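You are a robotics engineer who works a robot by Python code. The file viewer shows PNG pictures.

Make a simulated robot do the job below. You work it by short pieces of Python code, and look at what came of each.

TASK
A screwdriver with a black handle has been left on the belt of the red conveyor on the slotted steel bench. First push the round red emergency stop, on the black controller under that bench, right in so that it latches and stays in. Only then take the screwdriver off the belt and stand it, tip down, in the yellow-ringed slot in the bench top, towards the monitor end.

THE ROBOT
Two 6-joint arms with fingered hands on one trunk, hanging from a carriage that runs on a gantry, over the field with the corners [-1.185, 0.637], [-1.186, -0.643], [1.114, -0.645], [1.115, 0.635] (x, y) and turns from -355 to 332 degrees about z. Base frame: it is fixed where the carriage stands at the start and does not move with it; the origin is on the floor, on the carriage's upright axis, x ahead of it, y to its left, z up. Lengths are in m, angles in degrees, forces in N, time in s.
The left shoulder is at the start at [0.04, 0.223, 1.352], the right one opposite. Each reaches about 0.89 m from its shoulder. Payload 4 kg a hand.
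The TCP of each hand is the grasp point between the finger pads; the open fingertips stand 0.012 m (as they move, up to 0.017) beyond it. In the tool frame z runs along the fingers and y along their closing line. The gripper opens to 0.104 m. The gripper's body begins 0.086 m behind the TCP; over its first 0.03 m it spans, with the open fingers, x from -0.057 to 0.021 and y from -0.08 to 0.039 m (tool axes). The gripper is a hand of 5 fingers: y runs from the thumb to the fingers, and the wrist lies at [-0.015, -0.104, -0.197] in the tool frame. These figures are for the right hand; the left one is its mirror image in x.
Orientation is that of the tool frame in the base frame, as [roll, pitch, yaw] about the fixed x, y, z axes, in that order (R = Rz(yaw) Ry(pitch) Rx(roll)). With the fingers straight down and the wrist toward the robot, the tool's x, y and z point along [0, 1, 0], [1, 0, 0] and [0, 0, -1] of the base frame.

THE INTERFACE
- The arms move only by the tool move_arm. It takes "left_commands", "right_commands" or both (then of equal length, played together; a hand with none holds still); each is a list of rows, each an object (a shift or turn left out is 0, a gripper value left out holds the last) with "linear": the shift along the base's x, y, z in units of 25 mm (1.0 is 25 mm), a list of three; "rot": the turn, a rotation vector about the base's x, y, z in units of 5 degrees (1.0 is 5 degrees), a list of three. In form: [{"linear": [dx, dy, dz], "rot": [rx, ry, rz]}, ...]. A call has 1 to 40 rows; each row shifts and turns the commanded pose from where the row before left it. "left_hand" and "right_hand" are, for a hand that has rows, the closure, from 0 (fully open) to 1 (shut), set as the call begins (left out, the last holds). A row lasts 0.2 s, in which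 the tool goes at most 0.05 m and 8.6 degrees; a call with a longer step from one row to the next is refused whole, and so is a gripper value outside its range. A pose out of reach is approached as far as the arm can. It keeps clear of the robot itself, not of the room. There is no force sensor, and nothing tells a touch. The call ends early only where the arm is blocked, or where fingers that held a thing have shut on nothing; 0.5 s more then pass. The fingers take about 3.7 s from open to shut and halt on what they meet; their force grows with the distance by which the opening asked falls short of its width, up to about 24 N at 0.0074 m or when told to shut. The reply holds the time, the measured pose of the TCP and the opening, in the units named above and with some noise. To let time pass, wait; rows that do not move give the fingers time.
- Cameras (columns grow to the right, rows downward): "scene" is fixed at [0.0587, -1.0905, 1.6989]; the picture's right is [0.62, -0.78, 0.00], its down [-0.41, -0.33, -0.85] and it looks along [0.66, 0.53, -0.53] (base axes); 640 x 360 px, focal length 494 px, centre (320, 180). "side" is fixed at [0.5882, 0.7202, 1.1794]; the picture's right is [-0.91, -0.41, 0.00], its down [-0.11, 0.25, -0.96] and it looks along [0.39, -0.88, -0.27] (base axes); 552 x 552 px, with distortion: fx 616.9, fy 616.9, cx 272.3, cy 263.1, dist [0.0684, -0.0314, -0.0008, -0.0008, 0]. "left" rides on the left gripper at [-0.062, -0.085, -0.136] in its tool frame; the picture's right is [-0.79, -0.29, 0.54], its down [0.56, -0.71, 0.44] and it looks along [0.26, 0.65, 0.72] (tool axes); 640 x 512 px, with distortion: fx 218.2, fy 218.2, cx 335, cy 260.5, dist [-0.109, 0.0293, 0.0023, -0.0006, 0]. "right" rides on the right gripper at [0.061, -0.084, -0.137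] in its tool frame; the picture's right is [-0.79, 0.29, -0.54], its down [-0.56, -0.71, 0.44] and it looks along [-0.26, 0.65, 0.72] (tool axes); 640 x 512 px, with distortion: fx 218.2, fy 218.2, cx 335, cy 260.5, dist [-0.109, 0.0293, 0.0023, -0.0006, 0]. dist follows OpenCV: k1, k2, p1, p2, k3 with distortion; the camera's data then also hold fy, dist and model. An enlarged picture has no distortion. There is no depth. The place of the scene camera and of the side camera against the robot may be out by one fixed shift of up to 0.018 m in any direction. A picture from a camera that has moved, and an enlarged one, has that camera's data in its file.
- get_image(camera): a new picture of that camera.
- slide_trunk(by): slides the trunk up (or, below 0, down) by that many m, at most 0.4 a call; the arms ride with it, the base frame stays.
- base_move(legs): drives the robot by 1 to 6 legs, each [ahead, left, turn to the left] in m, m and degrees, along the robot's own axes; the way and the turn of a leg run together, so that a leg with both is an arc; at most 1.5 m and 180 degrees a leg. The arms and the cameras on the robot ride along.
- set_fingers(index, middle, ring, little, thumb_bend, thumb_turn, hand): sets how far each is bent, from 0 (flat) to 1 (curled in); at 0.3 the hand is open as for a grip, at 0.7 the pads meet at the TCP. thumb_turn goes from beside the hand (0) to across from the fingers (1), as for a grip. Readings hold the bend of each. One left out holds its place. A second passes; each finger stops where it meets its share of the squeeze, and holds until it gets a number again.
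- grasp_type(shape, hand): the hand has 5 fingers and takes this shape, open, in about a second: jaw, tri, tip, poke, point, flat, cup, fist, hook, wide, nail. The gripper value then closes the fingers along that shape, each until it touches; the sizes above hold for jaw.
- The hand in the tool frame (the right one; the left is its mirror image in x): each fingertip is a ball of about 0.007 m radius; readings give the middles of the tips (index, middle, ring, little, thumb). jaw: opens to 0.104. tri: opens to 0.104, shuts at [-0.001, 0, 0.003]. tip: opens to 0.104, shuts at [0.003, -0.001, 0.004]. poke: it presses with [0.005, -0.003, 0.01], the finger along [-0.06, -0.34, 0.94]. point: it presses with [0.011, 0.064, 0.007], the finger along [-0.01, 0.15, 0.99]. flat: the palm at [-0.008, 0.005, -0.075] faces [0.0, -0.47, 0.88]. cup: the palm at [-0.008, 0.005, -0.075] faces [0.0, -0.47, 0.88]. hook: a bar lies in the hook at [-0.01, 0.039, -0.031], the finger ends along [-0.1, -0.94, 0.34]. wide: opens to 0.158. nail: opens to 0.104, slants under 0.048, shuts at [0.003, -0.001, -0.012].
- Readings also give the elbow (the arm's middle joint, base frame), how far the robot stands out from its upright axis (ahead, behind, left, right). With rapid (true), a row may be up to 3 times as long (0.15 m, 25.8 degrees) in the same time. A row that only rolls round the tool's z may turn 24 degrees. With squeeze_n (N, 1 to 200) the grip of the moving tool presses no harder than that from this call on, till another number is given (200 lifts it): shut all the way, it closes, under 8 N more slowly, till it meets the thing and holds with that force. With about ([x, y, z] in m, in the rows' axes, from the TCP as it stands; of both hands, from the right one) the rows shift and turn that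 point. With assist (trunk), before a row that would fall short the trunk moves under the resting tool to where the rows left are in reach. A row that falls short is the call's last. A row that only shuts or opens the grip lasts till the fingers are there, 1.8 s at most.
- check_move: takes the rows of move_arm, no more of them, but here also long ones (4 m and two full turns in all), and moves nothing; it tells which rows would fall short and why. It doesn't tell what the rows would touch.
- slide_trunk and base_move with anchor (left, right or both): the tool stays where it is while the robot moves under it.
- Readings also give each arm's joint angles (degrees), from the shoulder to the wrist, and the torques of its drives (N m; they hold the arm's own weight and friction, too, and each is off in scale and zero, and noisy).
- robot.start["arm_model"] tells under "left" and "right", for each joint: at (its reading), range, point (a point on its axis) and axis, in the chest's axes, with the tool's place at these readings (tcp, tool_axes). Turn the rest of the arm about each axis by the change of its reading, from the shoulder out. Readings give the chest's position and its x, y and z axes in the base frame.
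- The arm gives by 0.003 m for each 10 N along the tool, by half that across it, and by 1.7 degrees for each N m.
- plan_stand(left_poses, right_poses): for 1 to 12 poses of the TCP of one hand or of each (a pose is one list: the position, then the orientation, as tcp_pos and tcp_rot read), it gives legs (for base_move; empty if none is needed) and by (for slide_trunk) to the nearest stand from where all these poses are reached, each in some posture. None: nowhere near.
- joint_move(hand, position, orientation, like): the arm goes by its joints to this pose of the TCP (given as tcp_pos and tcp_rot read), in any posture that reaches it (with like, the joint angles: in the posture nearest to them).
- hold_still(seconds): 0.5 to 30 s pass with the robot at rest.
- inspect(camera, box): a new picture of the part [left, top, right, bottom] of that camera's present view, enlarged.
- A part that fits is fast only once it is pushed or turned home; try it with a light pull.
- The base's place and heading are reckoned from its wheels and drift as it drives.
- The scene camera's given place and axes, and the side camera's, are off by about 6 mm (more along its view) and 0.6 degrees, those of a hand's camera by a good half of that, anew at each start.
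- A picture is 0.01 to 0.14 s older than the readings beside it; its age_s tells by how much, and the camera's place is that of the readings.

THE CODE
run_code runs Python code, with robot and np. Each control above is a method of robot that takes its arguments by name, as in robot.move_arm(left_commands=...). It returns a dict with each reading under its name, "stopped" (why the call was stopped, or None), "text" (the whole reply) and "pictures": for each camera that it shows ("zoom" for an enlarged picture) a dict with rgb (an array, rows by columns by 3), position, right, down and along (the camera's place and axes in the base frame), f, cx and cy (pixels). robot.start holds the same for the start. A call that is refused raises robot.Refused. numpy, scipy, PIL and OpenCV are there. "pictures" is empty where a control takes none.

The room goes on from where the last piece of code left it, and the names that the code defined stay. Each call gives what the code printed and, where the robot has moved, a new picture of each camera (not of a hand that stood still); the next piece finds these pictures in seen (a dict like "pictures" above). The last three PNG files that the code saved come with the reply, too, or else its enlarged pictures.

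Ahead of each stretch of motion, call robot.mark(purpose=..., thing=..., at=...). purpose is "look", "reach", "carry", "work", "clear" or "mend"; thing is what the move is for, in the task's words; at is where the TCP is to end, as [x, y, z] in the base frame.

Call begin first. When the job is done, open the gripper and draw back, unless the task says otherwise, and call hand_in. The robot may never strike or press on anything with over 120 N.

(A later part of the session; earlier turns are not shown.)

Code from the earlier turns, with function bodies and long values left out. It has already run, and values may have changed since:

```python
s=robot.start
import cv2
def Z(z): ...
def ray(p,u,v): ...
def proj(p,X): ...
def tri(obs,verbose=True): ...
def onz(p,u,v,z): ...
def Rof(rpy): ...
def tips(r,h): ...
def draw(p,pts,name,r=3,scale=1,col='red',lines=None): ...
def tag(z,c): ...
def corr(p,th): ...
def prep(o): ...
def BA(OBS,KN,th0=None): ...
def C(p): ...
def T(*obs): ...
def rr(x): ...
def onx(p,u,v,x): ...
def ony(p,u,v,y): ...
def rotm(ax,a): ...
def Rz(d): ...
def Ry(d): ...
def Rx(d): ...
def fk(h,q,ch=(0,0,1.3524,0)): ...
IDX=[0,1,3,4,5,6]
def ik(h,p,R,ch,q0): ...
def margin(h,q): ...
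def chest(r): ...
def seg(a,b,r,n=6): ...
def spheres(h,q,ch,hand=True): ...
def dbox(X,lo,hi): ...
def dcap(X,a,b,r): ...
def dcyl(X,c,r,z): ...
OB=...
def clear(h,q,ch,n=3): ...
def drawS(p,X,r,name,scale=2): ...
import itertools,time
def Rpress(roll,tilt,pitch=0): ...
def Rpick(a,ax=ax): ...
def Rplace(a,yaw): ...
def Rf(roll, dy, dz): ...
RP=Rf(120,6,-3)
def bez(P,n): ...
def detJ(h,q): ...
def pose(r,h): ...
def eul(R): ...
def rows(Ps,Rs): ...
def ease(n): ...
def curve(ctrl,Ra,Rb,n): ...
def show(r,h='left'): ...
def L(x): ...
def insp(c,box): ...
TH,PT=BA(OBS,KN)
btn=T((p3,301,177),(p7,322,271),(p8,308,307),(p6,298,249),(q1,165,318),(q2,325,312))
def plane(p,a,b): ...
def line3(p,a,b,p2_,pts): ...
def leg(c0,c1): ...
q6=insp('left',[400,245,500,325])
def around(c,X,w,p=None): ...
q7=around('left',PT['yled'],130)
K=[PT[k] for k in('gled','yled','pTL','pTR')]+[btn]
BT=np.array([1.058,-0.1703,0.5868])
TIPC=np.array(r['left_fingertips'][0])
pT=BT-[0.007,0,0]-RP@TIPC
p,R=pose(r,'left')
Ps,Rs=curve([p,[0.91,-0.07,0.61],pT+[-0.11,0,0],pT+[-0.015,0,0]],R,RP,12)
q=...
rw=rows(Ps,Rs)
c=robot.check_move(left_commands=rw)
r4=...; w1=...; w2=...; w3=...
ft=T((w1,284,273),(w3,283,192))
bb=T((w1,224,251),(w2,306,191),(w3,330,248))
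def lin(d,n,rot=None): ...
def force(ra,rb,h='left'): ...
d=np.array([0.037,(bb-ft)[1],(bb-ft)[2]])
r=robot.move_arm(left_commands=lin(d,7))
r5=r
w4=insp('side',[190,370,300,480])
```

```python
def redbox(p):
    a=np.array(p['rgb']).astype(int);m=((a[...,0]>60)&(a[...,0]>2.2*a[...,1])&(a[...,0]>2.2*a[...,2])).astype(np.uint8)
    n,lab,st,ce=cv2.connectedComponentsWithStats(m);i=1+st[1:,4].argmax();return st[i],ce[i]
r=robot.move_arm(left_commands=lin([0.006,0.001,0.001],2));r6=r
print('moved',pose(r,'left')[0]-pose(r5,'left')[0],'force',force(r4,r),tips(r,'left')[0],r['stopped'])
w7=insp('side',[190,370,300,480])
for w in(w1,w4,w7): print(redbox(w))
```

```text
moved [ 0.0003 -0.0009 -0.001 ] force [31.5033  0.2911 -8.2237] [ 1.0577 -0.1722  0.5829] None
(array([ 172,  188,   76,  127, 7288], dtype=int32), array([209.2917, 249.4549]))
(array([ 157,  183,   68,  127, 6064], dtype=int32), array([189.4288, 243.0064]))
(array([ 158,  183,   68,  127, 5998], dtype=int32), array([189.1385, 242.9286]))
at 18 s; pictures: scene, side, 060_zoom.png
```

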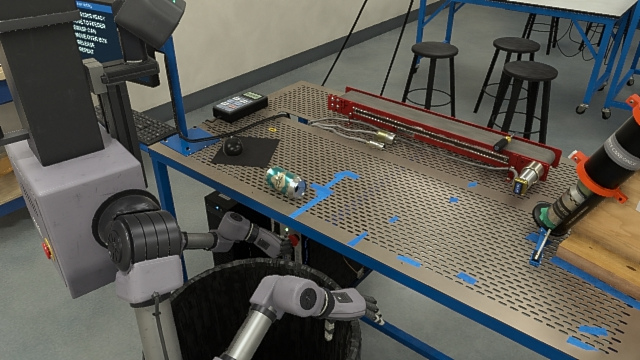

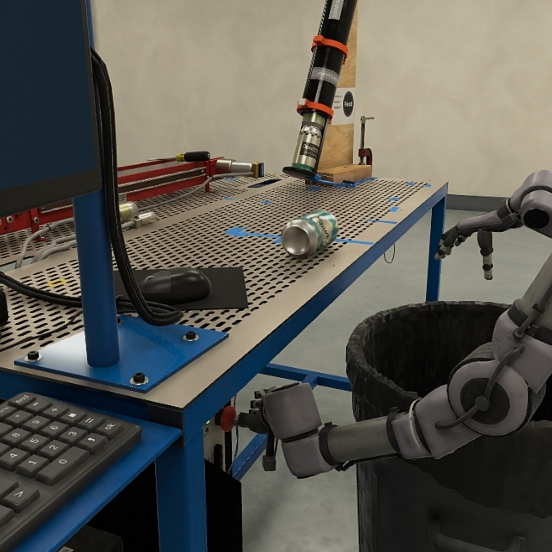

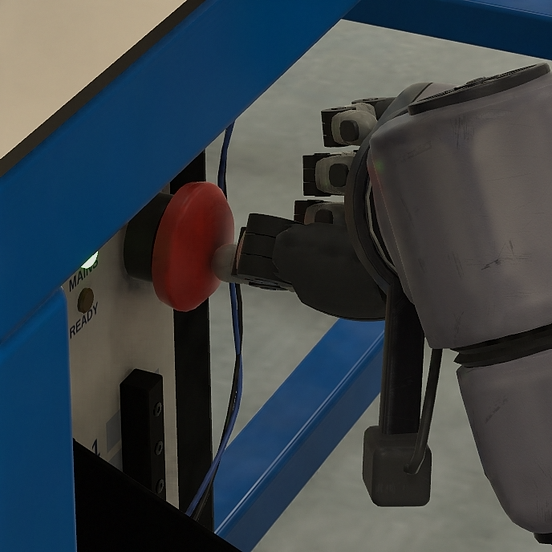

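```python
p0=pose(r4,'left')[0]+d+[0.006,0.001,0.001]
Ps,Rs=curve([p0,p0+[-0.14,0,0],[0.90,-0.06,0.62],[0.785,-0.02,0.70]],RP,RP,12)
q=r['left_joint angles']
for P_,R_ in zip(Ps,Rs):
    q,e=ik('left',P_,R_,chest(r4),q);print(P_,np.round(q),detJ('left',q),clear('left',q,chest(r4),2))
rw=rows(Ps,Rs);c=robot.check_move(left_commands=rw);print(c['text'])
if 'every row is in reach' in c['text']:
    robot.mark(purpose='clear',thing='red emergency stop',at=L(Ps[-1]))
    r=robot.move_arm(left_commands=rw);show(r);r7=r
    w8=insp('side',[190,370,300,480]);print(redbox(w8))
    w9=insp('scene',[450,115,557,175]);w10=insp('side',[135,115,227,207])
```

```text
[ 1.0747 -0.1726  0.5924] [ 18.   4.   0.  44. -96.  34. -22.] -1.94 [('door', 0.037, 17), ('ctrl', 0.039, 23)]
[ 1.0576 -0.172   0.5925] [ 14.   4.   0.  49. -98.  34. -19.] -2.03 [('door', 0.046, 17), ('ctrl', 0.056, 23)]
[ 1.0333 -0.169   0.5933] [   9.    5.    0.   56. -100.   34.  -15.] -2.11 [('door', 0.064, 17), ('ctrl', 0.081, 23)]
[ 1.0053 -0.1618  0.5955] [   4.    5.    0.   63. -102.   35.  -12.] -2.13 [('bin', 0.073, 22), ('door', 0.083, 23)]
[ 0.9763 -0.1494  0.5997] [  -2.    7.    0.   70. -102.   35.  -10.] -2.1 [('bin', 0.06, 22), ('door', 0.089, 23)]
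[ 0.9479 -0.1322  0.6065] [  -7.    9.    0.   76. -102.   35.   -8.] -2.02 [('bin', 0.053, 22), ('bench', 0.1, 15)]
[ 0.9205 -0.1113  0.6162] [ -13.   12.    0.   83. -100.   35.   -6.] -1.89 [('bin', 0.052, 22), ('bench', 0.108, 15)]
[ 0.894  -0.089   0.6288] [-18.  16.   0.  89. -97.  34.  -5.] -1.7 [('bin', 0.057, 22), ('bench', 0.115, 16)]
[ 0.8681 -0.0676  0.6438] [-24.  20.   0.  94. -94.  32.  -4.] -1.46 [('bin', 0.064, 22), ('bench', 0.12, 16)]
[ 0.8429 -0.0492  0.6601] [-30.  24.   0. 100. -90.  29.  -4.] -1.21 [('bin', 0.071, 22), ('bench', 0.129, 16)]
[ 0.8192 -0.035   0.6762] [-36.  28.   0. 105. -86.  26.  -5.] -0.97 [('bin', 0.079, 22), ('bench', 0.141, 16)]
[ 0.7991 -0.0254  0.6902] [-41.  31.   0. 109. -81.  23.  -7.] -0.78 [('bin', 0.086, 22), ('bench', 0.148, 23)]
[ 0.785 -0.02   0.7  ] [-45.  34.   0. 112. -78.  20.  -9.] -0.66 [('bin', 0.092, 22), ('bench', 0.151, 23)]
every row is in reach
left fingertips at the last pose, as now bent (base frame): [[0.787, -0.017, 0.696], [0.744, -0.015, 0.723], [0.74, -0.018, 0.741], [0.737, -0.023, 0.757], [0.747, -0.008, 0.708]]
stopped None t 20.8 {'left_tcp_pos': [0.7862, -0.0218, 0.7007], 'left_tcp_rot': [-121.6, -58.8, -72.4], 'left_gripper_width': 0.0, 'left_shape': 'poke', 'left_bend': [0.71, 0.93, 0.95, 0.96, 1.0, 1.0], 'left_fingertips': [[-0.0058, 0.0007, 0.0027], [0.0104, -0.0034, -0.047], [0.0256, -0.0083, -0.0553], [0.0418, -0.0094, -0.0609], [-0.0057, -0.0037, -0.0413]], 'left_joint angles': [-44.2, 33.6, 0.0, 111.6, -79.0, 20.3, -7.8], 'left_joint torques': [-1.96, 4.59, -1.37, 6.63, 0.74, -0.2, 0.18], 'left_elbow': [0.3685, 0.2189, 0.9175], "left joints allow a turn about the tool's z of": [0.0, -140.0], 'robot x, y, heading': [0.4145, -0.2156, -12.3], 'chest position': [0.414, -0.2132, 1.1424]}
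(array([ 154,  183,   76,  127, 7052], dtype=int32), array([192.1225, 243.6103]))
at 21 s; pictures: scene, right, left, side, 064_zoom.png, 065_zoom.png, 066_zoom.png
```

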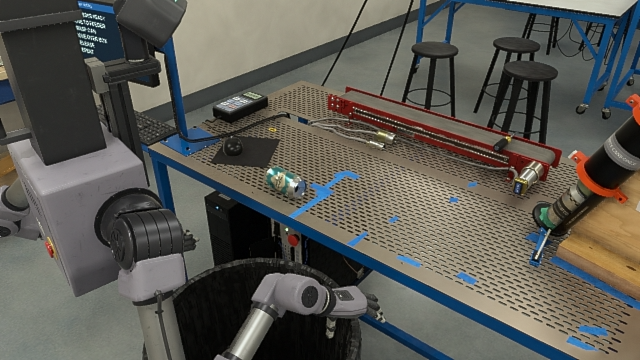

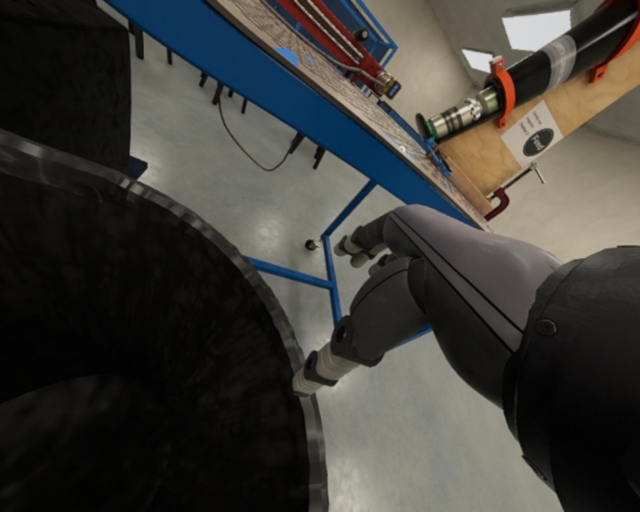

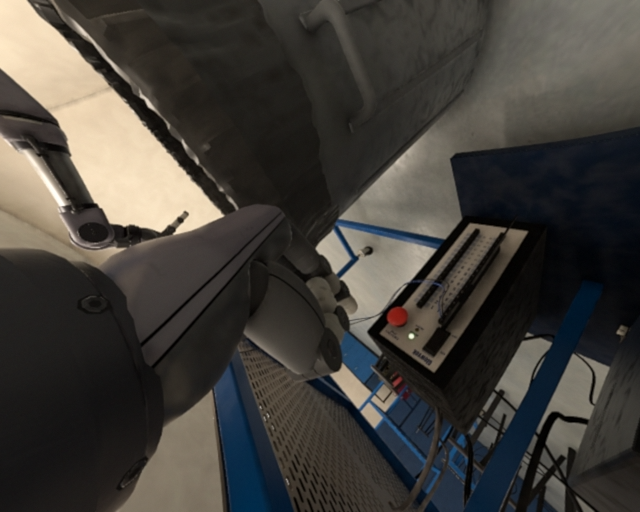

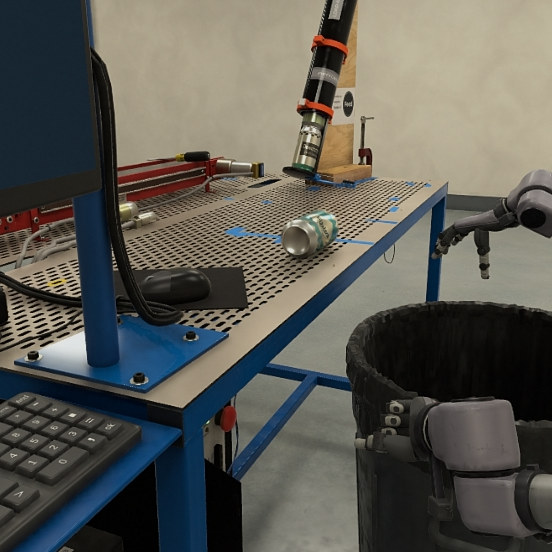

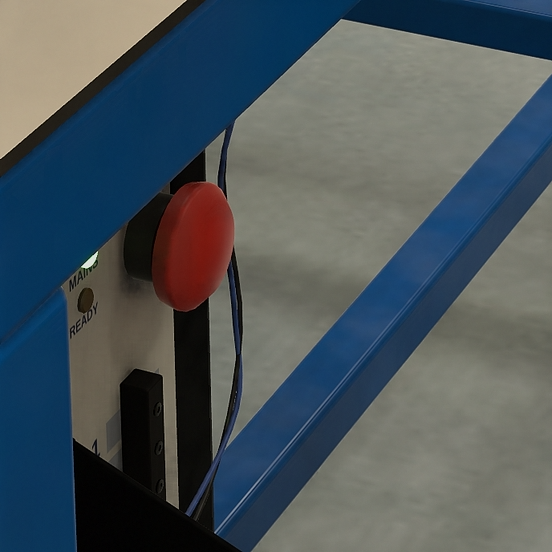

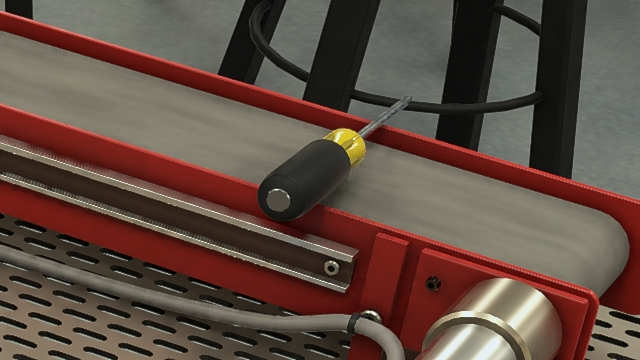

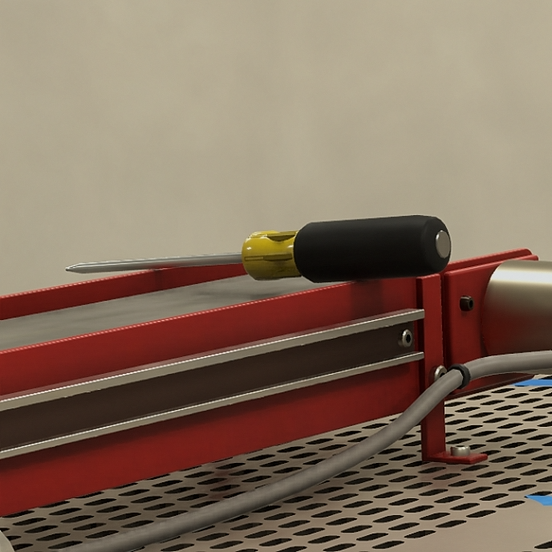

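```python
he=T((w9,278,200),(w10,443,244));tp=T((w9,411,97),(w10,66,269));ax=(tp-he)/np.linalg.norm(tp-he);LEN=np.linalg.norm(tp-he);print(ax,LEN)
def online(p,u,v,a,d):
    o,e=ray(C(p),u,v);n=np.cross(d,e);n/=np.linalg.norm(n)
    t=np.linalg.lstsq(np.stack([d,-e],1),o-a,rcond=None)[0][0];return round(t,4),round((o-a)@n,4)
for nm,o in dict(blacktop=(w10,370,218),blackbot=(w10,370,279),blackend=(w10,305,223),yeltop=(w10,252,233),yelbot=(w10,254,279),shtop=(w10,200,257),shbot=(w10,200,265)).items(): print(nm,online(*o,he,ax))
print('rail',T((w9,331,268),(w10,406,338)), onx(C(w10),330,287,1.452),onx(C(w9),240,183,1.452))
SL=PT['slot']
a=17
qR=r['right_joint angles']
pp=he+0.035*ax;pl_=SL+[0,0,0.073]
OB['feeder']=lambda X:dcap(X,[1.23,-0.915,0.94],[1.19,-1.24,1.62],0.075)
for bz in(1.42,1.47,1.52):
  out=[]
  for hd in(-20,-30,-40,-50):
    for bx,by in itertools.product((0.7,0.75,0.8,0.85),(-0.6,-0.55,-0.5,-0.45)):
        ch=(bx,by,bz,hd)
        q,e=ik('left',pp,Rpick(a,ax),ch,[25,8,0,65,30,-60,-65])
        if e>1e-3: continue
        q2,e2=ik('left',pp+[-0.03,0,0.1],Rpick(a,ax),ch,q)
        if e2<1e-3: out.append((min(margin('left',q),margin('left',q2)),ch,np.round(q),np.round(q2),clear('right',qR,ch,1)))
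  for o in sorted(out,key=lambda o:-min(o[0],28)+10*np.hypot(o[1][0]-.5,o[1][1]+.25)-0.05*o[1][3])[:3]: print('B',o)
  out=[]
  for hd,yaw in itertools.product((-30,-15,0,15),(-10,10)):
    for bx,by in itertools.product((0.6,0.7,0.8),(-0.55,-0.45,-0.35,-0.25)):
        ch=(bx,by,bz,hd)
        q,e=ik('left',pl_,Rplace(a,yaw),ch,[0,20,0,70,90,45,30])
        if e>1e-3: continue
        q2,e2=ik('left',pl_+[0,0,0.13],Rplace(a,yaw),ch,q)
        if e2<1e-3: out.append((round(min(margin('left',q),margin('left',q2),q[5],q2[5])),ch,yaw,np.round(q),np.round(q2),detJ('left',q),detJ('left',q2)))
  for o in sorted(out,key=lambda o:-o[0])[:5]: print('C',o)
```

```text
[ 1.398  -0.7005  0.9934] res [0.0004, 0.0004]
[ 1.5945 -0.7011  0.9742] res [0.0005, 0.0005]
[ 0.9953 -0.0027 -0.0973] 0.19744930916420328
blacktop (np.float64(0.0351), np.float64(-0.0128))
blackbot (np.float64(0.0377), np.float64(0.0133))
blackend (np.float64(0.0684), np.float64(-0.0126))
yeltop (np.float64(0.0962), np.float64(-0.0098))
yelbot (np.float64(0.0973), np.float64(0.0102))
shtop (np.float64(0.1246), np.float64(-0.0009))
shbot (np.float64(0.125), np.float64(0.0026))
[ 1.4315 -0.7238  0.9484] res [0.0002, 0.0002]
rail [ 1.4315 -0.7238  0.9484] [ 1.452  -0.6953  0.9728] [ 1.452  -0.6639  0.9689]
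B (np.float64(28.02960655538442), (0.7, -0.45, 1.42, -40), array([ 54.,   6.,   0.,  37.,  31., -62., -66.]), array([ 47.,   5.,   0.,  67.,  26., -83., -53.]), [('bench', 0.232, 23)])
B (np.float64(28.3882671986336), (0.7, -0.5, 1.42, -40), array([ 45.,  11.,   0.,  53.,  34., -69., -64.]), array([ 42.,  11.,   0.,  76.,  32., -87., -52.]), [('bench', 0.232, 23)])
B (np.float64(30.858900038734006), (0.7, -0.45, 1.42, -50), array([ 39.,  19.,   0.,  60.,  37., -68., -56.]), array([ 37.,  20.,   0.,  81.,  36., -84., -44.]), [('bench', 0.28, 23)])
C (32, (0.6, -0.25, 1.42, -15), 10, array([  2.,  11.,   0.,  90., 117.,  65., -20.]), array([  2.,  18.,   0., 112., 130.,  78., -38.]), np.float64(-2.91), np.float64(-2.25))
C (29, (0.6, -0.35, 1.42, 0), 10, array([ 13.,   8.,   0.,  77., 116.,  48., -23.]), array([ 12.,  13.,   0., 100., 135.,  61., -45.]), np.float64(-2.59), np.float64(-2.59))
C (26, (0.6, -0.45, 1.42, 15), 10, array([ 30.,   3.,   0.,  52., 105.,  32., -18.]), array([ 26.,   7.,   0.,  80., 138.,  43., -52.]), np.float64(-1.42), np.float64(-2.5))
C (25, (0.7, -0.35, 1.42, 0), 10, array([ -5.,  11.,   0.,  97., 120.,  52., -25.]), array([ -4.,  19.,   0., 119., 138.,  68., -43.]), np.float64(-2.44), np.float64(-1.89))
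C (19, (0.8, -0.35, 1.42, 15), 10, array([-11.,  -1.,   0., 104., 117.,  37., -35.]), array([-11.,   3.,   0., 125., 137.,  51., -58.]), np.float64(-1.77), np.float64(-1.43))
B (np.float64(33.00861547052955), (0.7, -0.5, 1.47, -40), array([ 47.,  10.,   0.,  39.,  36., -60., -70.]), array([ 39.,  10.,   0.,  71.,  32., -80., -55.]), [('bench', 0.278, 23)])
B (np.float64(37.325278259028394), (0.7, -0.45, 1.47, -50), array([ 41.,  17.,   0.,  48.,  38., -60., -62.]), array([ 34.,  19.,   0.,  76.,  35., -78., -47.]), [('bench', 0.319, 23)])
B (np.float64(30.440090433088272), (0.7, -0.6, 1.47, -30), array([ 48.,   8.,   0.,  39.,  38., -65., -78.]), array([ 39.,   8.,   0.,  72.,  34., -85., -62.]), [('wood', 0.19, 21)])
C (32, (0.6, -0.25, 1.47, -15), 10, array([  5.,   9.,   0.,  78., 110.,  61., -10.]), array([  1.,  15.,   0., 105., 126.,  73., -32.]), np.float64(-2.93), np.float64(-2.55))
C (31, (0.7, -0.35, 1.47, 0), 10, array([ -2.,   8.,   0.,  86., 111.,  48., -15.]), array([ -5.,  16.,   0., 112., 132.,  61., -37.]), np.float64(-2.49), np.float64(-2.14))
C (29, (0.6, -0.35, 1.47, 0), 10, array([ 17.,   6.,   0.,  63., 105.,  45., -10.]), array([ 11.,  11.,   0.,  93., 129.,  56., -38.]), np.float64(-2.22), np.float64(-2.69))
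C (24, (0.6, -0.35, 1.47, -15), 10, array([  3.,  21.,   0.,  76., 121.,  57.,  -7.]), array([ -3.,  33.,   0., 102., 140.,  72., -23.]), np.float64(-2.78), np.float64(-2.45))
C (24, (0.7, -0.35, 1.47, -15), 10, array([-15.,  22.,   0.,  94., 122.,  63.,  -5.]), array([-20.,  39.,   0., 118., 140.,  81., -15.]), np.float64(-2.7), np.float64(-1.77))
B (np.float64(29.592230037369642), (0.75, -0.5, 1.52, -40), array([ 36.,   7.,   0.,  50.,  34., -59., -67.]), array([ 30.,   7.,   0.,  79.,  28., -77., -54.]), [('wood', 0.232, 21)])
B (np.float64(31.428859251584193), (0.7, -0.55, 1.52, -40), array([ 45.,  14.,   0.,  33.,  43., -56., -79.]), array([ 32.,  15.,   0.,  73.,  38., -76., -58.]), [('wood', 0.282, 21)])
B (np.float64(43.00084090400644), (0.7, -0.5, 1.52, -50), array([ 36.,  21.,   0.,  46.,  45., -56., -69.]), array([ 26.,  24.,   0.,  78.,  41., -72., -49.]), [('bench', 0.361, 23)])
C (31, (0.7, -0.35, 1.52, -15), 10, array([-10.,  18.,   0.,  81., 113.,  58.,   4.]), array([-19.,  31.,   0., 110., 133.,  74., -13.]), np.float64(-2.79), np.float64(-2.18))
C (30, (0.6, -0.35, 1.52, -15), 10, array([  8.,  17.,   0.,  60., 110.,  52.,   5.]), array([ -2.,  28.,   0.,  94., 134.,  66., -18.]), np.float64(-2.34), np.float64(-2.71))
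C (30, (0.6, -0.25, 1.52, -15), 10, array([ 10.,   7.,   0.,  61., 102.,  58.,   2.]), array([  2.,  12.,   0.,  96., 121.,  67., -25.]), np.float64(-2.55), np.float64(-2.81))
C (29, (0.6, -0.25, 1.52, -30), 10, array([ -3.,  20.,   0.,  72., 118.,  69.,   6.]), array([-12.,  32.,   0., 103., 135.,  85., -10.]), np.float64(-3.02), np.float64(-2.47))
C (29, (0.6, -0.25, 1.52, -15), -10, array([  1.,  13.,   0.,  71., 104.,  37.,   0.]), array([ -7.,  25.,   0., 101., 135.,  50., -26.]), np.float64(-2.01), np.float64(-2.23))
at 21 s; pictures: none, as the robot has not moved
```

```python
chB=(0.73,-0.52,1.502,-40);chC=(0.68,-0.35,1.502,-8)
RK=Rpick(a,ax)
qL=np.array(r['left_joint angles']);c0=np.array(chest(r))
for t in np.linspace(0,1,5):
    ch=c0+[0,0,0.36*t,0];print('up',clear('left',qL,ch,1),clear('right',qR,ch,1))
c1=c0+[0,0,0.36,0];lg=leg(c1,chB);print(lg)
def arc(c,lg,n=20):
    c=np.array(c,float);o=[c.copy()]
    for i in range(n):
        c[:3]+=Rz(c[3]+lg[2]/n/2)@np.array([lg[0],lg[1],0])/n;c[3]+=lg[2]/n;o.append(c.copy())
    return o
for ch in arc(c1,lg)[::4]: print(ch,fk('left',qL,ch)[0],clear('left',qL,ch,2),clear('right',qR,ch,1))
PK0=pp-0.09*RK[:,2]
qk,e=ik('left',PK0,RK,chB,[30,8,0,70,30,-75,-55]);print(qk,e)
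for t in np.linspace(0,1,9):
    q=qL+(qk-qL)*t;print(fk('left',q,chB)[0],clear('left',q,chB,2))
```

```text
up [('bin', 0.09, 22)] [('bin', 0.084, 5)]
up [('bench', 0.107, 23)] [('bench', 0.113, 21)]
up [('bench', 0.107, 23)] [('bench', 0.176, 21)]
up [('bench', 0.149, 23)] [('bench', 0.255, 21)]
up [('bench', 0.219, 21)] [('bench', 0.332, 23)]
[0.4228636142772581, -0.1379362023336657, -27.824807908170264]
[  0.414   -0.2132   1.5024 -12.1752] [ 0.7858 -0.0224  1.0609] [('bench', 0.219, 21), ('post', 0.261, 23)] [('bench', 0.332, 23)]
[  0.4886  -0.2617   1.5024 -17.7402] [ 0.8771 -0.1079  1.0609] [('bench', 0.17, 21), ('can', 0.183, 21)] [('bench', 0.318, 23)]
[  0.5581  -0.3171   1.5024 -23.3051] [ 0.9597 -0.2017  1.0609] [('can', 0.104, 21), ('bench', 0.157, 21)] [('bench', 0.308, 23)]
[  0.6219  -0.3791   1.5024 -28.8701] [ 1.0328 -0.3032  1.0609] [('can', 0.084, 21), ('bench', 0.157, 21)] [('wood', 0.269, 21)]
[  0.6794  -0.4469   1.5024 -34.435 ] [ 1.0958 -0.4112  1.0609] [('can', 0.113, 17), ('bench', 0.157, 21)] [('wood', 0.251, 21)]
[  0.73    -0.52     1.5024 -40.    ] [ 1.1479 -0.5249  1.0609] [('can', 0.142, 14), ('bench', 0.157, 21)] [('wood', 0.252, 21)]
[ 32.6629  10.8737   0.      74.5928  33.0088 -76.7405 -56.0922] 4.241606565966378e-08
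[ 1.1479 -0.5249  1.0605] [('can', 0.142, 14), ('bench', 0.156, 21)]
[ 1.256  -0.523   1.0901] [('can', 0.154, 12), ('bench', 0.167, 17)]
[ 1.3454 -0.5019  1.1057] [('can', 0.15, 8), ('bench', 0.168, 17)]
[ 1.4109 -0.479   1.1017] [('can', 0.148, 8), ('conv', 0.152, 21)]
[ 1.4516 -0.472   1.0811] [('conv', 0.121, 21), ('can', 0.159, 7)]
[ 1.4697 -0.4927  1.0548] [('conv', 0.103, 21), ('can', 0.166, 5)]
[ 1.4679 -0.5438  1.0375] [('conv', 0.098, 23), ('bench', 0.178, 23)]
[ 1.4488 -0.6179  1.0428] [('conv', 0.111, 23), ('motor', 0.173, 21)]
[ 1.415  -0.7006  1.0783] [('conv', 0.149, 23), ('motor', 0.172, 21)]
at 21 s; pictures: none, as the robot has not moved
```

```python
PK0=np.array([1.385,-0.695,1.125])
qk,e=ik('left',PK0,RK,chB,qk);print(qk,e)
FT=np.array(s['left_fingertips'])
mn=1
for t in np.linspace(0,1,13):
    q=qL+(qk-qL)*t;p,R,_,_=fk('left',q,chB);X=p+FT@R.T;mn=min(mn,X[:,2].min()-0.98)
print('lowest fingertip over rail',mn)
assert mn>0.05
robot.mark(purpose='reach',thing='screwdriver',at=L(pp))
r=robot.slide_trunk(by=0.36);assert r['stopped'] is None,r['text']
r=robot.base_move(legs=[leg(chest(r),chB)]);assert r['stopped'] is None,r['text']
r=robot.grasp_type(shape='jaw',hand='left')
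qk,e=ik('left',PK0,RK,chest(r),qk)
r=robot.joint_move(hand='left',position=L(PK0),orientation=eul(RK),like=L(qk));print(r['text']);r8=r
```

```text
[ 29.2767  10.6472   0.      88.8635  31.876  -85.6325 -49.5949] 5.210106817289092e-08
lowest fingertip over rail 0.043975474420185234
Traceback (most recent call last):
  File "code30", line 9, in <module>
    assert mn>0.05
           ^^^^^^^
AssertionError
at 21 s; pictures: none, as the robot has not moved
```

```python
PK0=np.array([1.385,-0.695,1.137])
robot.mark(purpose='reach',thing='screwdriver',at=L(pp))
r=robot.slide_trunk(by=0.36);assert r['stopped'] is None,r['text']
r=robot.base_move(legs=[leg(chest(r),chB)]);assert r['stopped'] is None,r['text']
r=robot.grasp_type(shape='jaw',hand='left')
qk,e=ik('left',PK0,RK,chest(r),qk)
r=robot.joint_move(hand='left',position=L(PK0),orientation=eul(RK),like=L(qk));print(r['text']);r8=r
k1=around('left',he+0.06*ax,200)
draw(C(k1),[he,tp,he+0.069*ax,he+0.101*ax],'a.png',col='cyan')
k2=around('side',PK0+[0.03,0,-0.06],110);draw(C(k2),tips(r,'left'),'b.png',col='cyan')
k3=around('scene',PK0+[0.03,0,-0.06],160);draw(C(k3),tips(r,'left'),'c.png',col='cyan')
```

```text
t: 32.8
left_tcp_pos: [1.3851, -0.6955, 1.136]
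left_tcp_rot: [-179.9, -11.4, -0.5]
left_gripper_width: 0.1019
left_shape: jaw
left_bend: [0.31, 0.3, 0.3, 0.3, 0.3, 0.97]
left_fingertips: [[-0.0113, 0.0588, 0.0025], [0.0103, 0.0588, 0.0034], [0.0316, 0.0593, 0.0008], [0.0547, 0.055, -0.0178], [-0.0001, -0.0603, 0.0018]]
left_joint angles: [30.4, 11.3, 0.0, 89.3, 32.6, -87.1, -49.1]
left_joint torques: [17.69, 2.55, -1.4, 7.36, -0.03, 0.58, 0.22]
left_elbow: [1.0958, -0.4541, 1.226]
right_tcp_pos: [0.8162, -1.0603, 1.15]
right_tcp_rot: [168.1, 0.0, 40.1]
right_gripper_width: 0.1038
right_shape: jaw
right_bend: [0.3, 0.3, 0.3, 0.3, 0.3, 0.98]
right_fingertips: [[0.0111, 0.058, 0.0032], [-0.0105, 0.0588, 0.0042], [-0.031, 0.0589, 0.0001], [-0.0559, 0.0546, -0.0184], [-0.0003, -0.0587, 0.0029]]
right_joint angles: [-16.3, 26.0, 0.0, 134.9, 4.2, -70.8, 28.5]
right_joint torques: [4.82, 5.74, -0.52, 5.05, -0.85, 0.77, -0.02]
right_elbow: [0.4718, -0.7978, 1.1946]
trunk travel left (down, up): [-0.675, 0.125]
robot x, y, heading: [0.7335, -0.5231, -40.3]
stands out: [0.7, 0.094, 0.401, 0.445]
chest position: [0.7265, -0.5211, 1.5014]
chest axes: [[0.765, -0.644, 0.0], [0.644, 0.765, 0.0], [0.0, 0.0, 1.0]]
at 33 s; pictures: scene, right, left, side, a.png, b.png, c.png
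```

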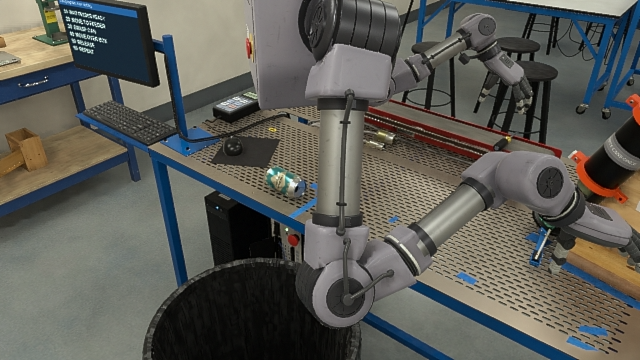

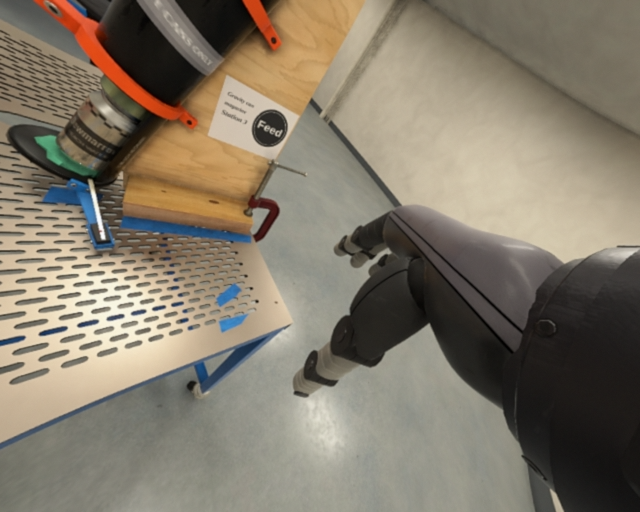

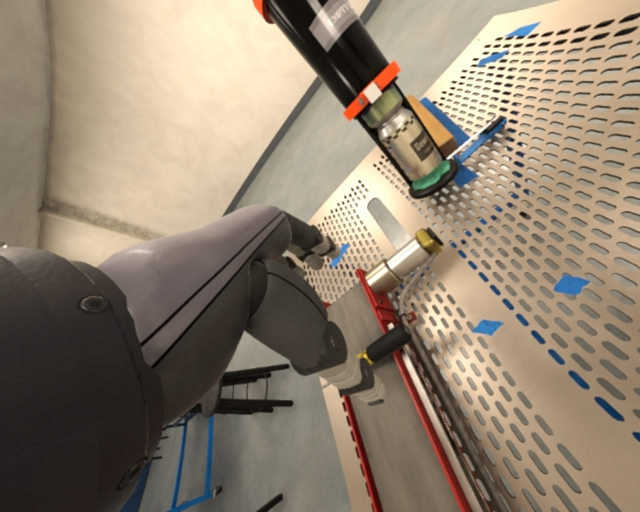

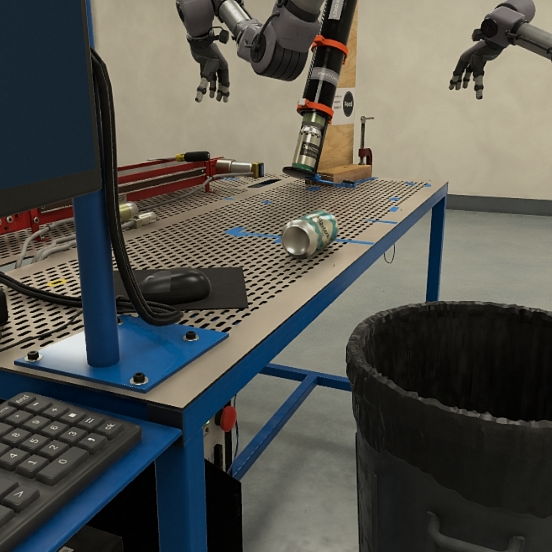

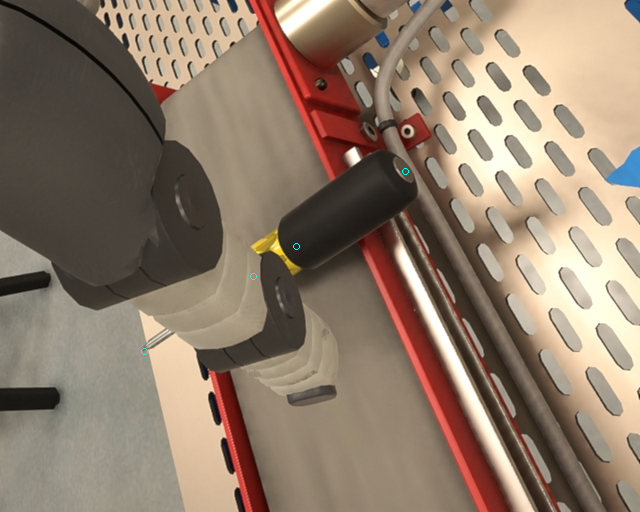

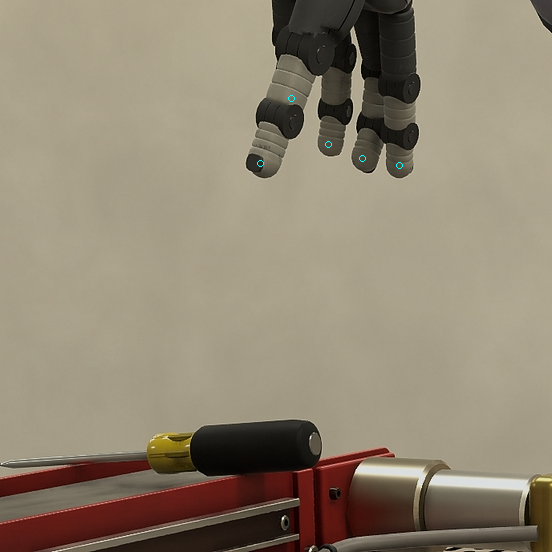

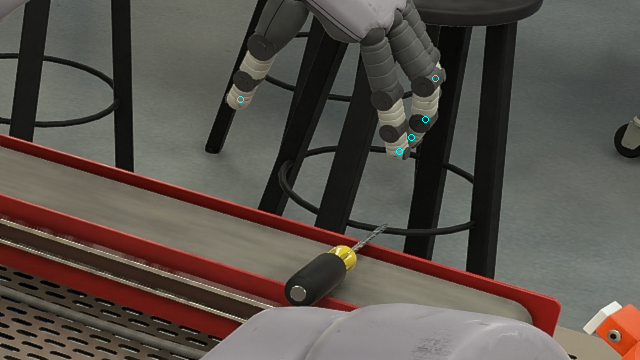

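```python
he2=T((w9,278,200),(w10,443,244),(k1,403,170));tp2=T((w9,411,97),(w10,66,269),(k1,145,349))
o,n=plane(w10,(0,336),(300,290))
for pq,uv in [(w9,(100,138)),(w9,(240,183)),(w9,(345,217))]:
    oo,dd=ray(C(pq),*uv);print(oo+dd*((o-oo)@n)/(dd@n))
k4=around('left',he+0.04*ax,107)
draw(C(k4),[he],'a.png',col='cyan',lines=[[[1.441,-0.6,0.974],[1.441,-0.8,0.974]]])
draw(C(w10),[he],'b.png',col='cyan',scale=2,lines=[[[1.441,-0.5,0.974],[1.441,-0.8,0.974]]])
```

```text
[ 1.3983 -0.7011  0.9935] res [0.0007, 0.0005, 0.0007]
[ 1.5942 -0.7014  0.9742] res [0.0008, 0.0005, 0.0007]
[ 1.4342 -0.5931  0.9795]
[ 1.4363 -0.6687  0.977 ]
[ 1.4375 -0.7233  0.9752]
at 33 s; pictures: a.png, b.png
```

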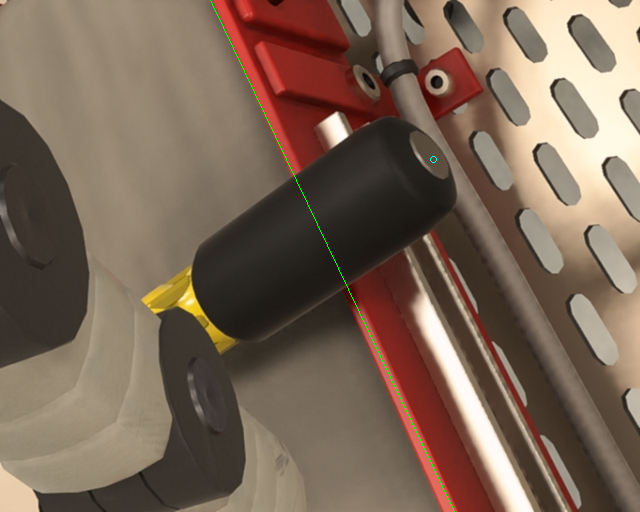

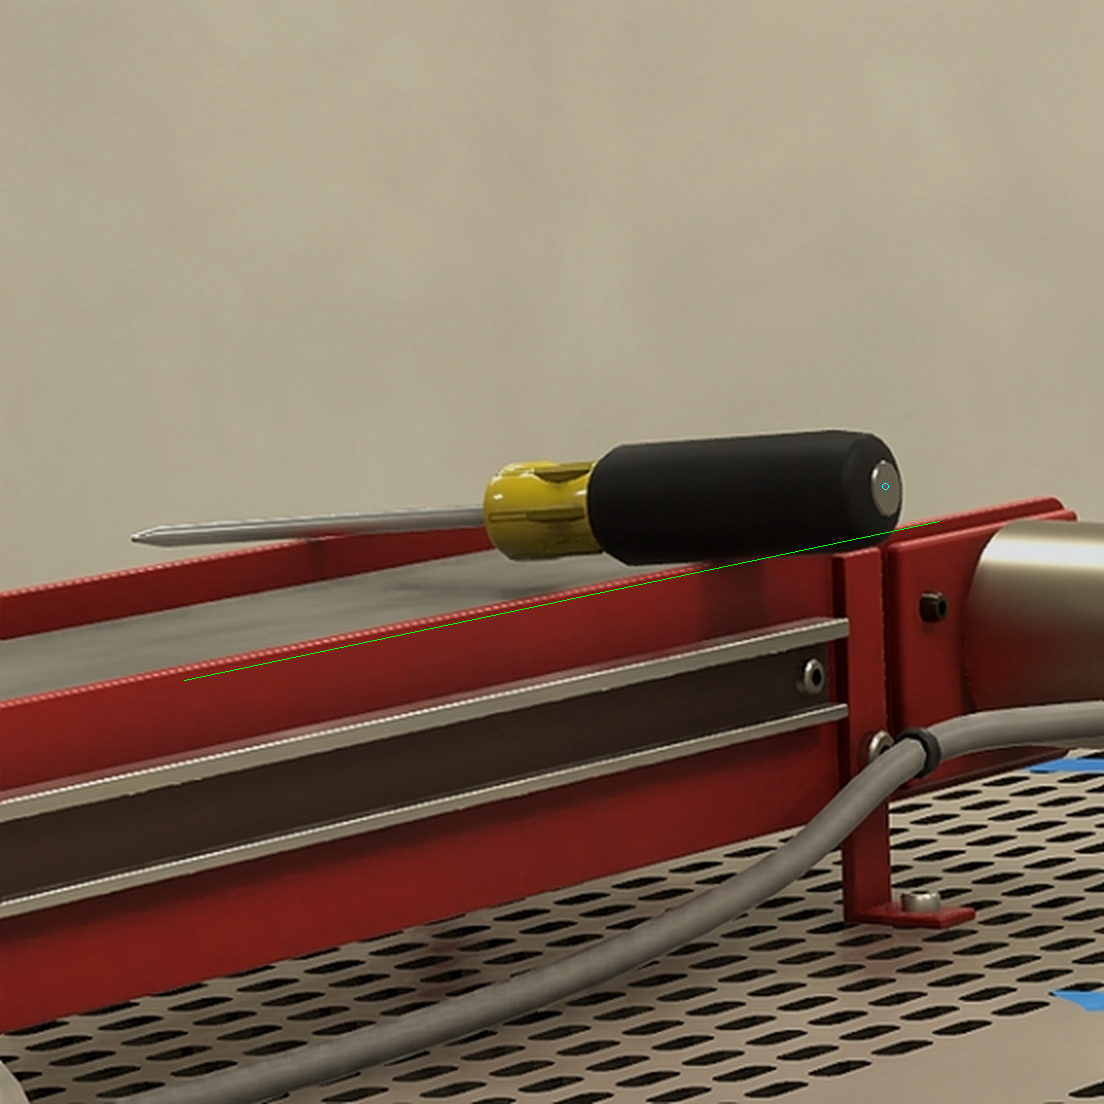

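```python
he,tp=he2,tp2;ax=(tp-he)/np.linalg.norm(tp-he);RK=Rpick(a,ax)
pp=he+0.030*ax+[0.0005,-0.0005,0.002]
p,R=pose(r,'left')
Ps,Rs=curve([PK0,pp-0.07*RK[:,2],pp],RK,RK,10)
rw=rows(Ps,Rs);c=robot.check_move(left_commands=rw);print(c['text'])
robot.mark(purpose='reach',thing='screwdriver',at=L(pp))
r=robot.move_arm(left_commands=rw,left_hand=0.48);show(r);r9=r;print(pp,tips(r,'left'))
k1=around('left',he+0.04*ax,220)
draw(C(k1),[he,tp],'a.png',col='cyan')
k2=around('side',he+0.07*ax,92);draw(C(k2),tips(r,'left'),'b.png',col='cyan')
k3=around('scene',he+0.05*ax,107);draw(C(k3),tips(r,'left'),'c.png',col='cyan')
```

```text
every row is in reach
left fingertips at the last pose, as now bent (base frame): [[1.418, -0.76, 0.987], [1.439, -0.761, 0.991], [1.459, -0.761, 0.998], [1.479, -0.757, 1.021], [1.429, -0.642, 0.991]]
stopped None t 35.1 {'left_tcp_pos': [1.4271, -0.7024, 0.9923], 'left_tcp_rot': [-179.9, -11.3, -0.4], 'left_gripper_width': 0.0543, 'left_shape': 'jaw', 'left_bend': [0.49, 0.49, 0.49, 0.49, 0.49, 1.0], 'left_fingertips': [[-0.0091, 0.0349, 0.0039], [0.0105, 0.0333, 0.004], [0.0292, 0.0345, 0.0004], [0.0506, 0.0344, -0.0122], [-0.0004, -0.0355, 0.0035]], 'left_joint angles': [36.7, 10.3, 0.0, 52.7, 36.3, -62.3, -67.4], 'left_joint torques': [19.54, 2.23, -1.31, 7.24, -0.04, 0.51, 0.22], 'left_elbow': [1.1126, -0.4755, 1.2491], "left joints allow a turn about the tool's z of": [20.0, -130.0], 'robot x, y, heading': [0.7335, -0.5231, -40.3], 'chest position': [0.7265, -0.5211, 1.5014]}
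[ 1.4286 -0.7016  0.9926] [[ 1.4187 -0.7372  0.9866]
 [ 1.438  -0.7358  0.9904]
 [ 1.4556 -0.7371  0.9976]
 [ 1.4741 -0.7372  1.0141]
 [ 1.4276 -0.6669  0.9889]]
at 35 s; pictures: scene, left, side, a.png, b.png, c.png
```

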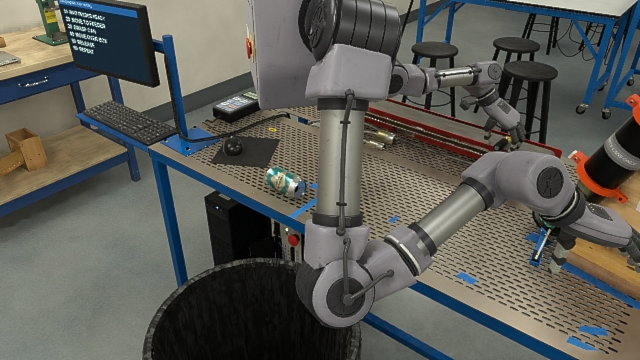

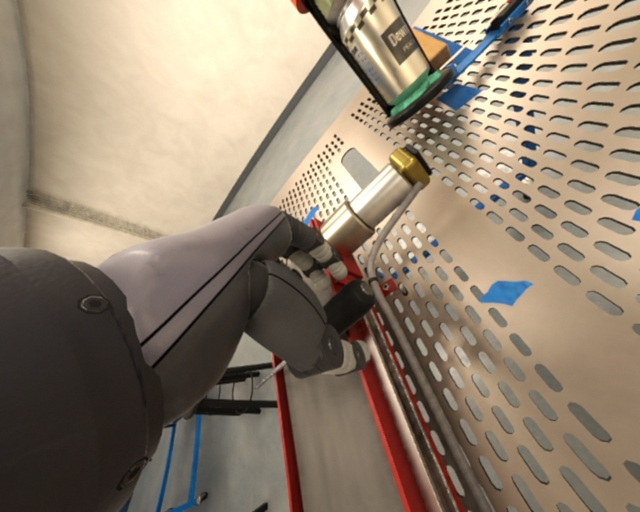

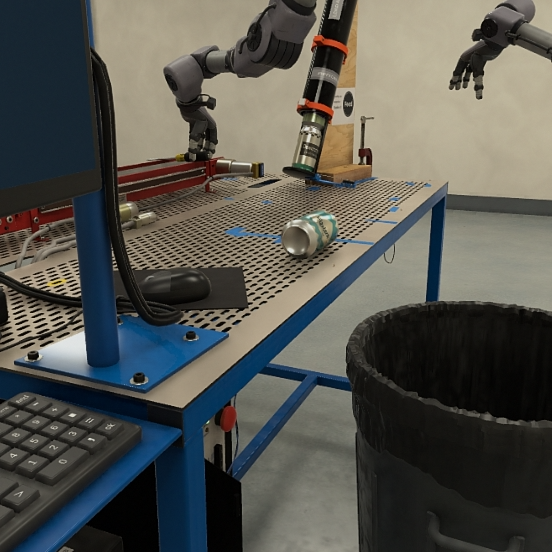

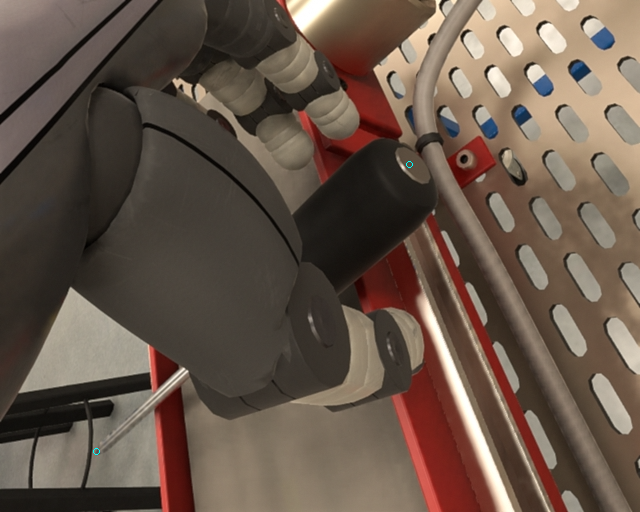

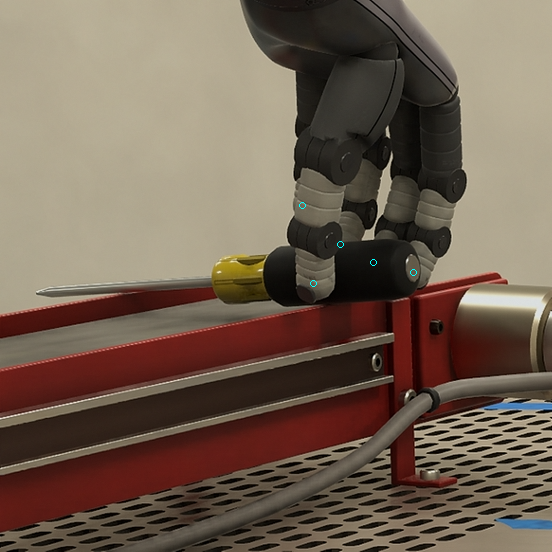

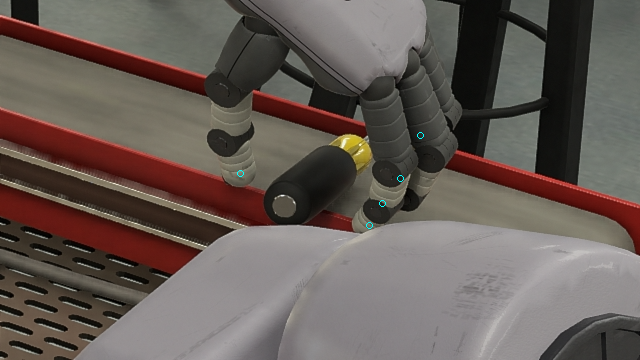

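```python
Z0={'linear':[0,0,0]}
dd=np.array([0.0015,0.001,-0.003]);CMD=pp+dd
r=robot.move_arm(left_commands=lin(dd,1)+[Z0]*7,left_hand=1.0);show(r);r10=r;print(tips(r,'left'))
k1=around('left',he+0.04*ax,220)
draw(C(k1),[he,tp],'a.png',col='cyan')
k2=around('side',he+0.07*ax,92);draw(C(k2),[he,tp],'b.png',col='cyan')
k3=around('scene',he+0.05*ax,107);draw(C(k3),[he,tp],'c.png',col='cyan')
```

```text
stopped None t 37.1 {'left_tcp_pos': [1.4282, -0.7018, 0.9898], 'left_tcp_rot': [-179.9, -11.4, -0.4], 'left_gripper_width': 0.0171, 'left_shape': 'jaw', 'left_bend': [0.64, 0.64, 0.65, 0.68, 0.62, 1.0], 'left_fingertips': [[-0.0067, 0.015, 0.0046], [0.0107, 0.015, 0.0042], [0.027, 0.0129, 0.0008], [0.0452, 0.0105, -0.0117], [-0.0011, -0.0179, 0.0029]], 'left_joint angles': [37.4, 10.4, 0.0, 51.1, 36.6, -61.5, -68.2], 'left_joint torques': [19.21, 2.13, -1.13, 7.5, -0.11, 0.43, 0.25], 'left_elbow': [1.1148, -0.4763, 1.2509], "left joints allow a turn about the tool's z of": [20.0, -130.0], 'robot x, y, heading': [0.7335, -0.5231, -40.3], 'chest position': [0.7265, -0.5211, 1.5014]}
[[ 1.4224 -0.7168  0.9839]
 [ 1.4394 -0.7169  0.9878]
 [ 1.4547 -0.7149  0.9943]
 [ 1.4701 -0.7126  1.0102]
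 [ 1.4278 -0.6839  0.9868]]
at 37 s; pictures: scene, left, side, a.png, b.png, c.png
```

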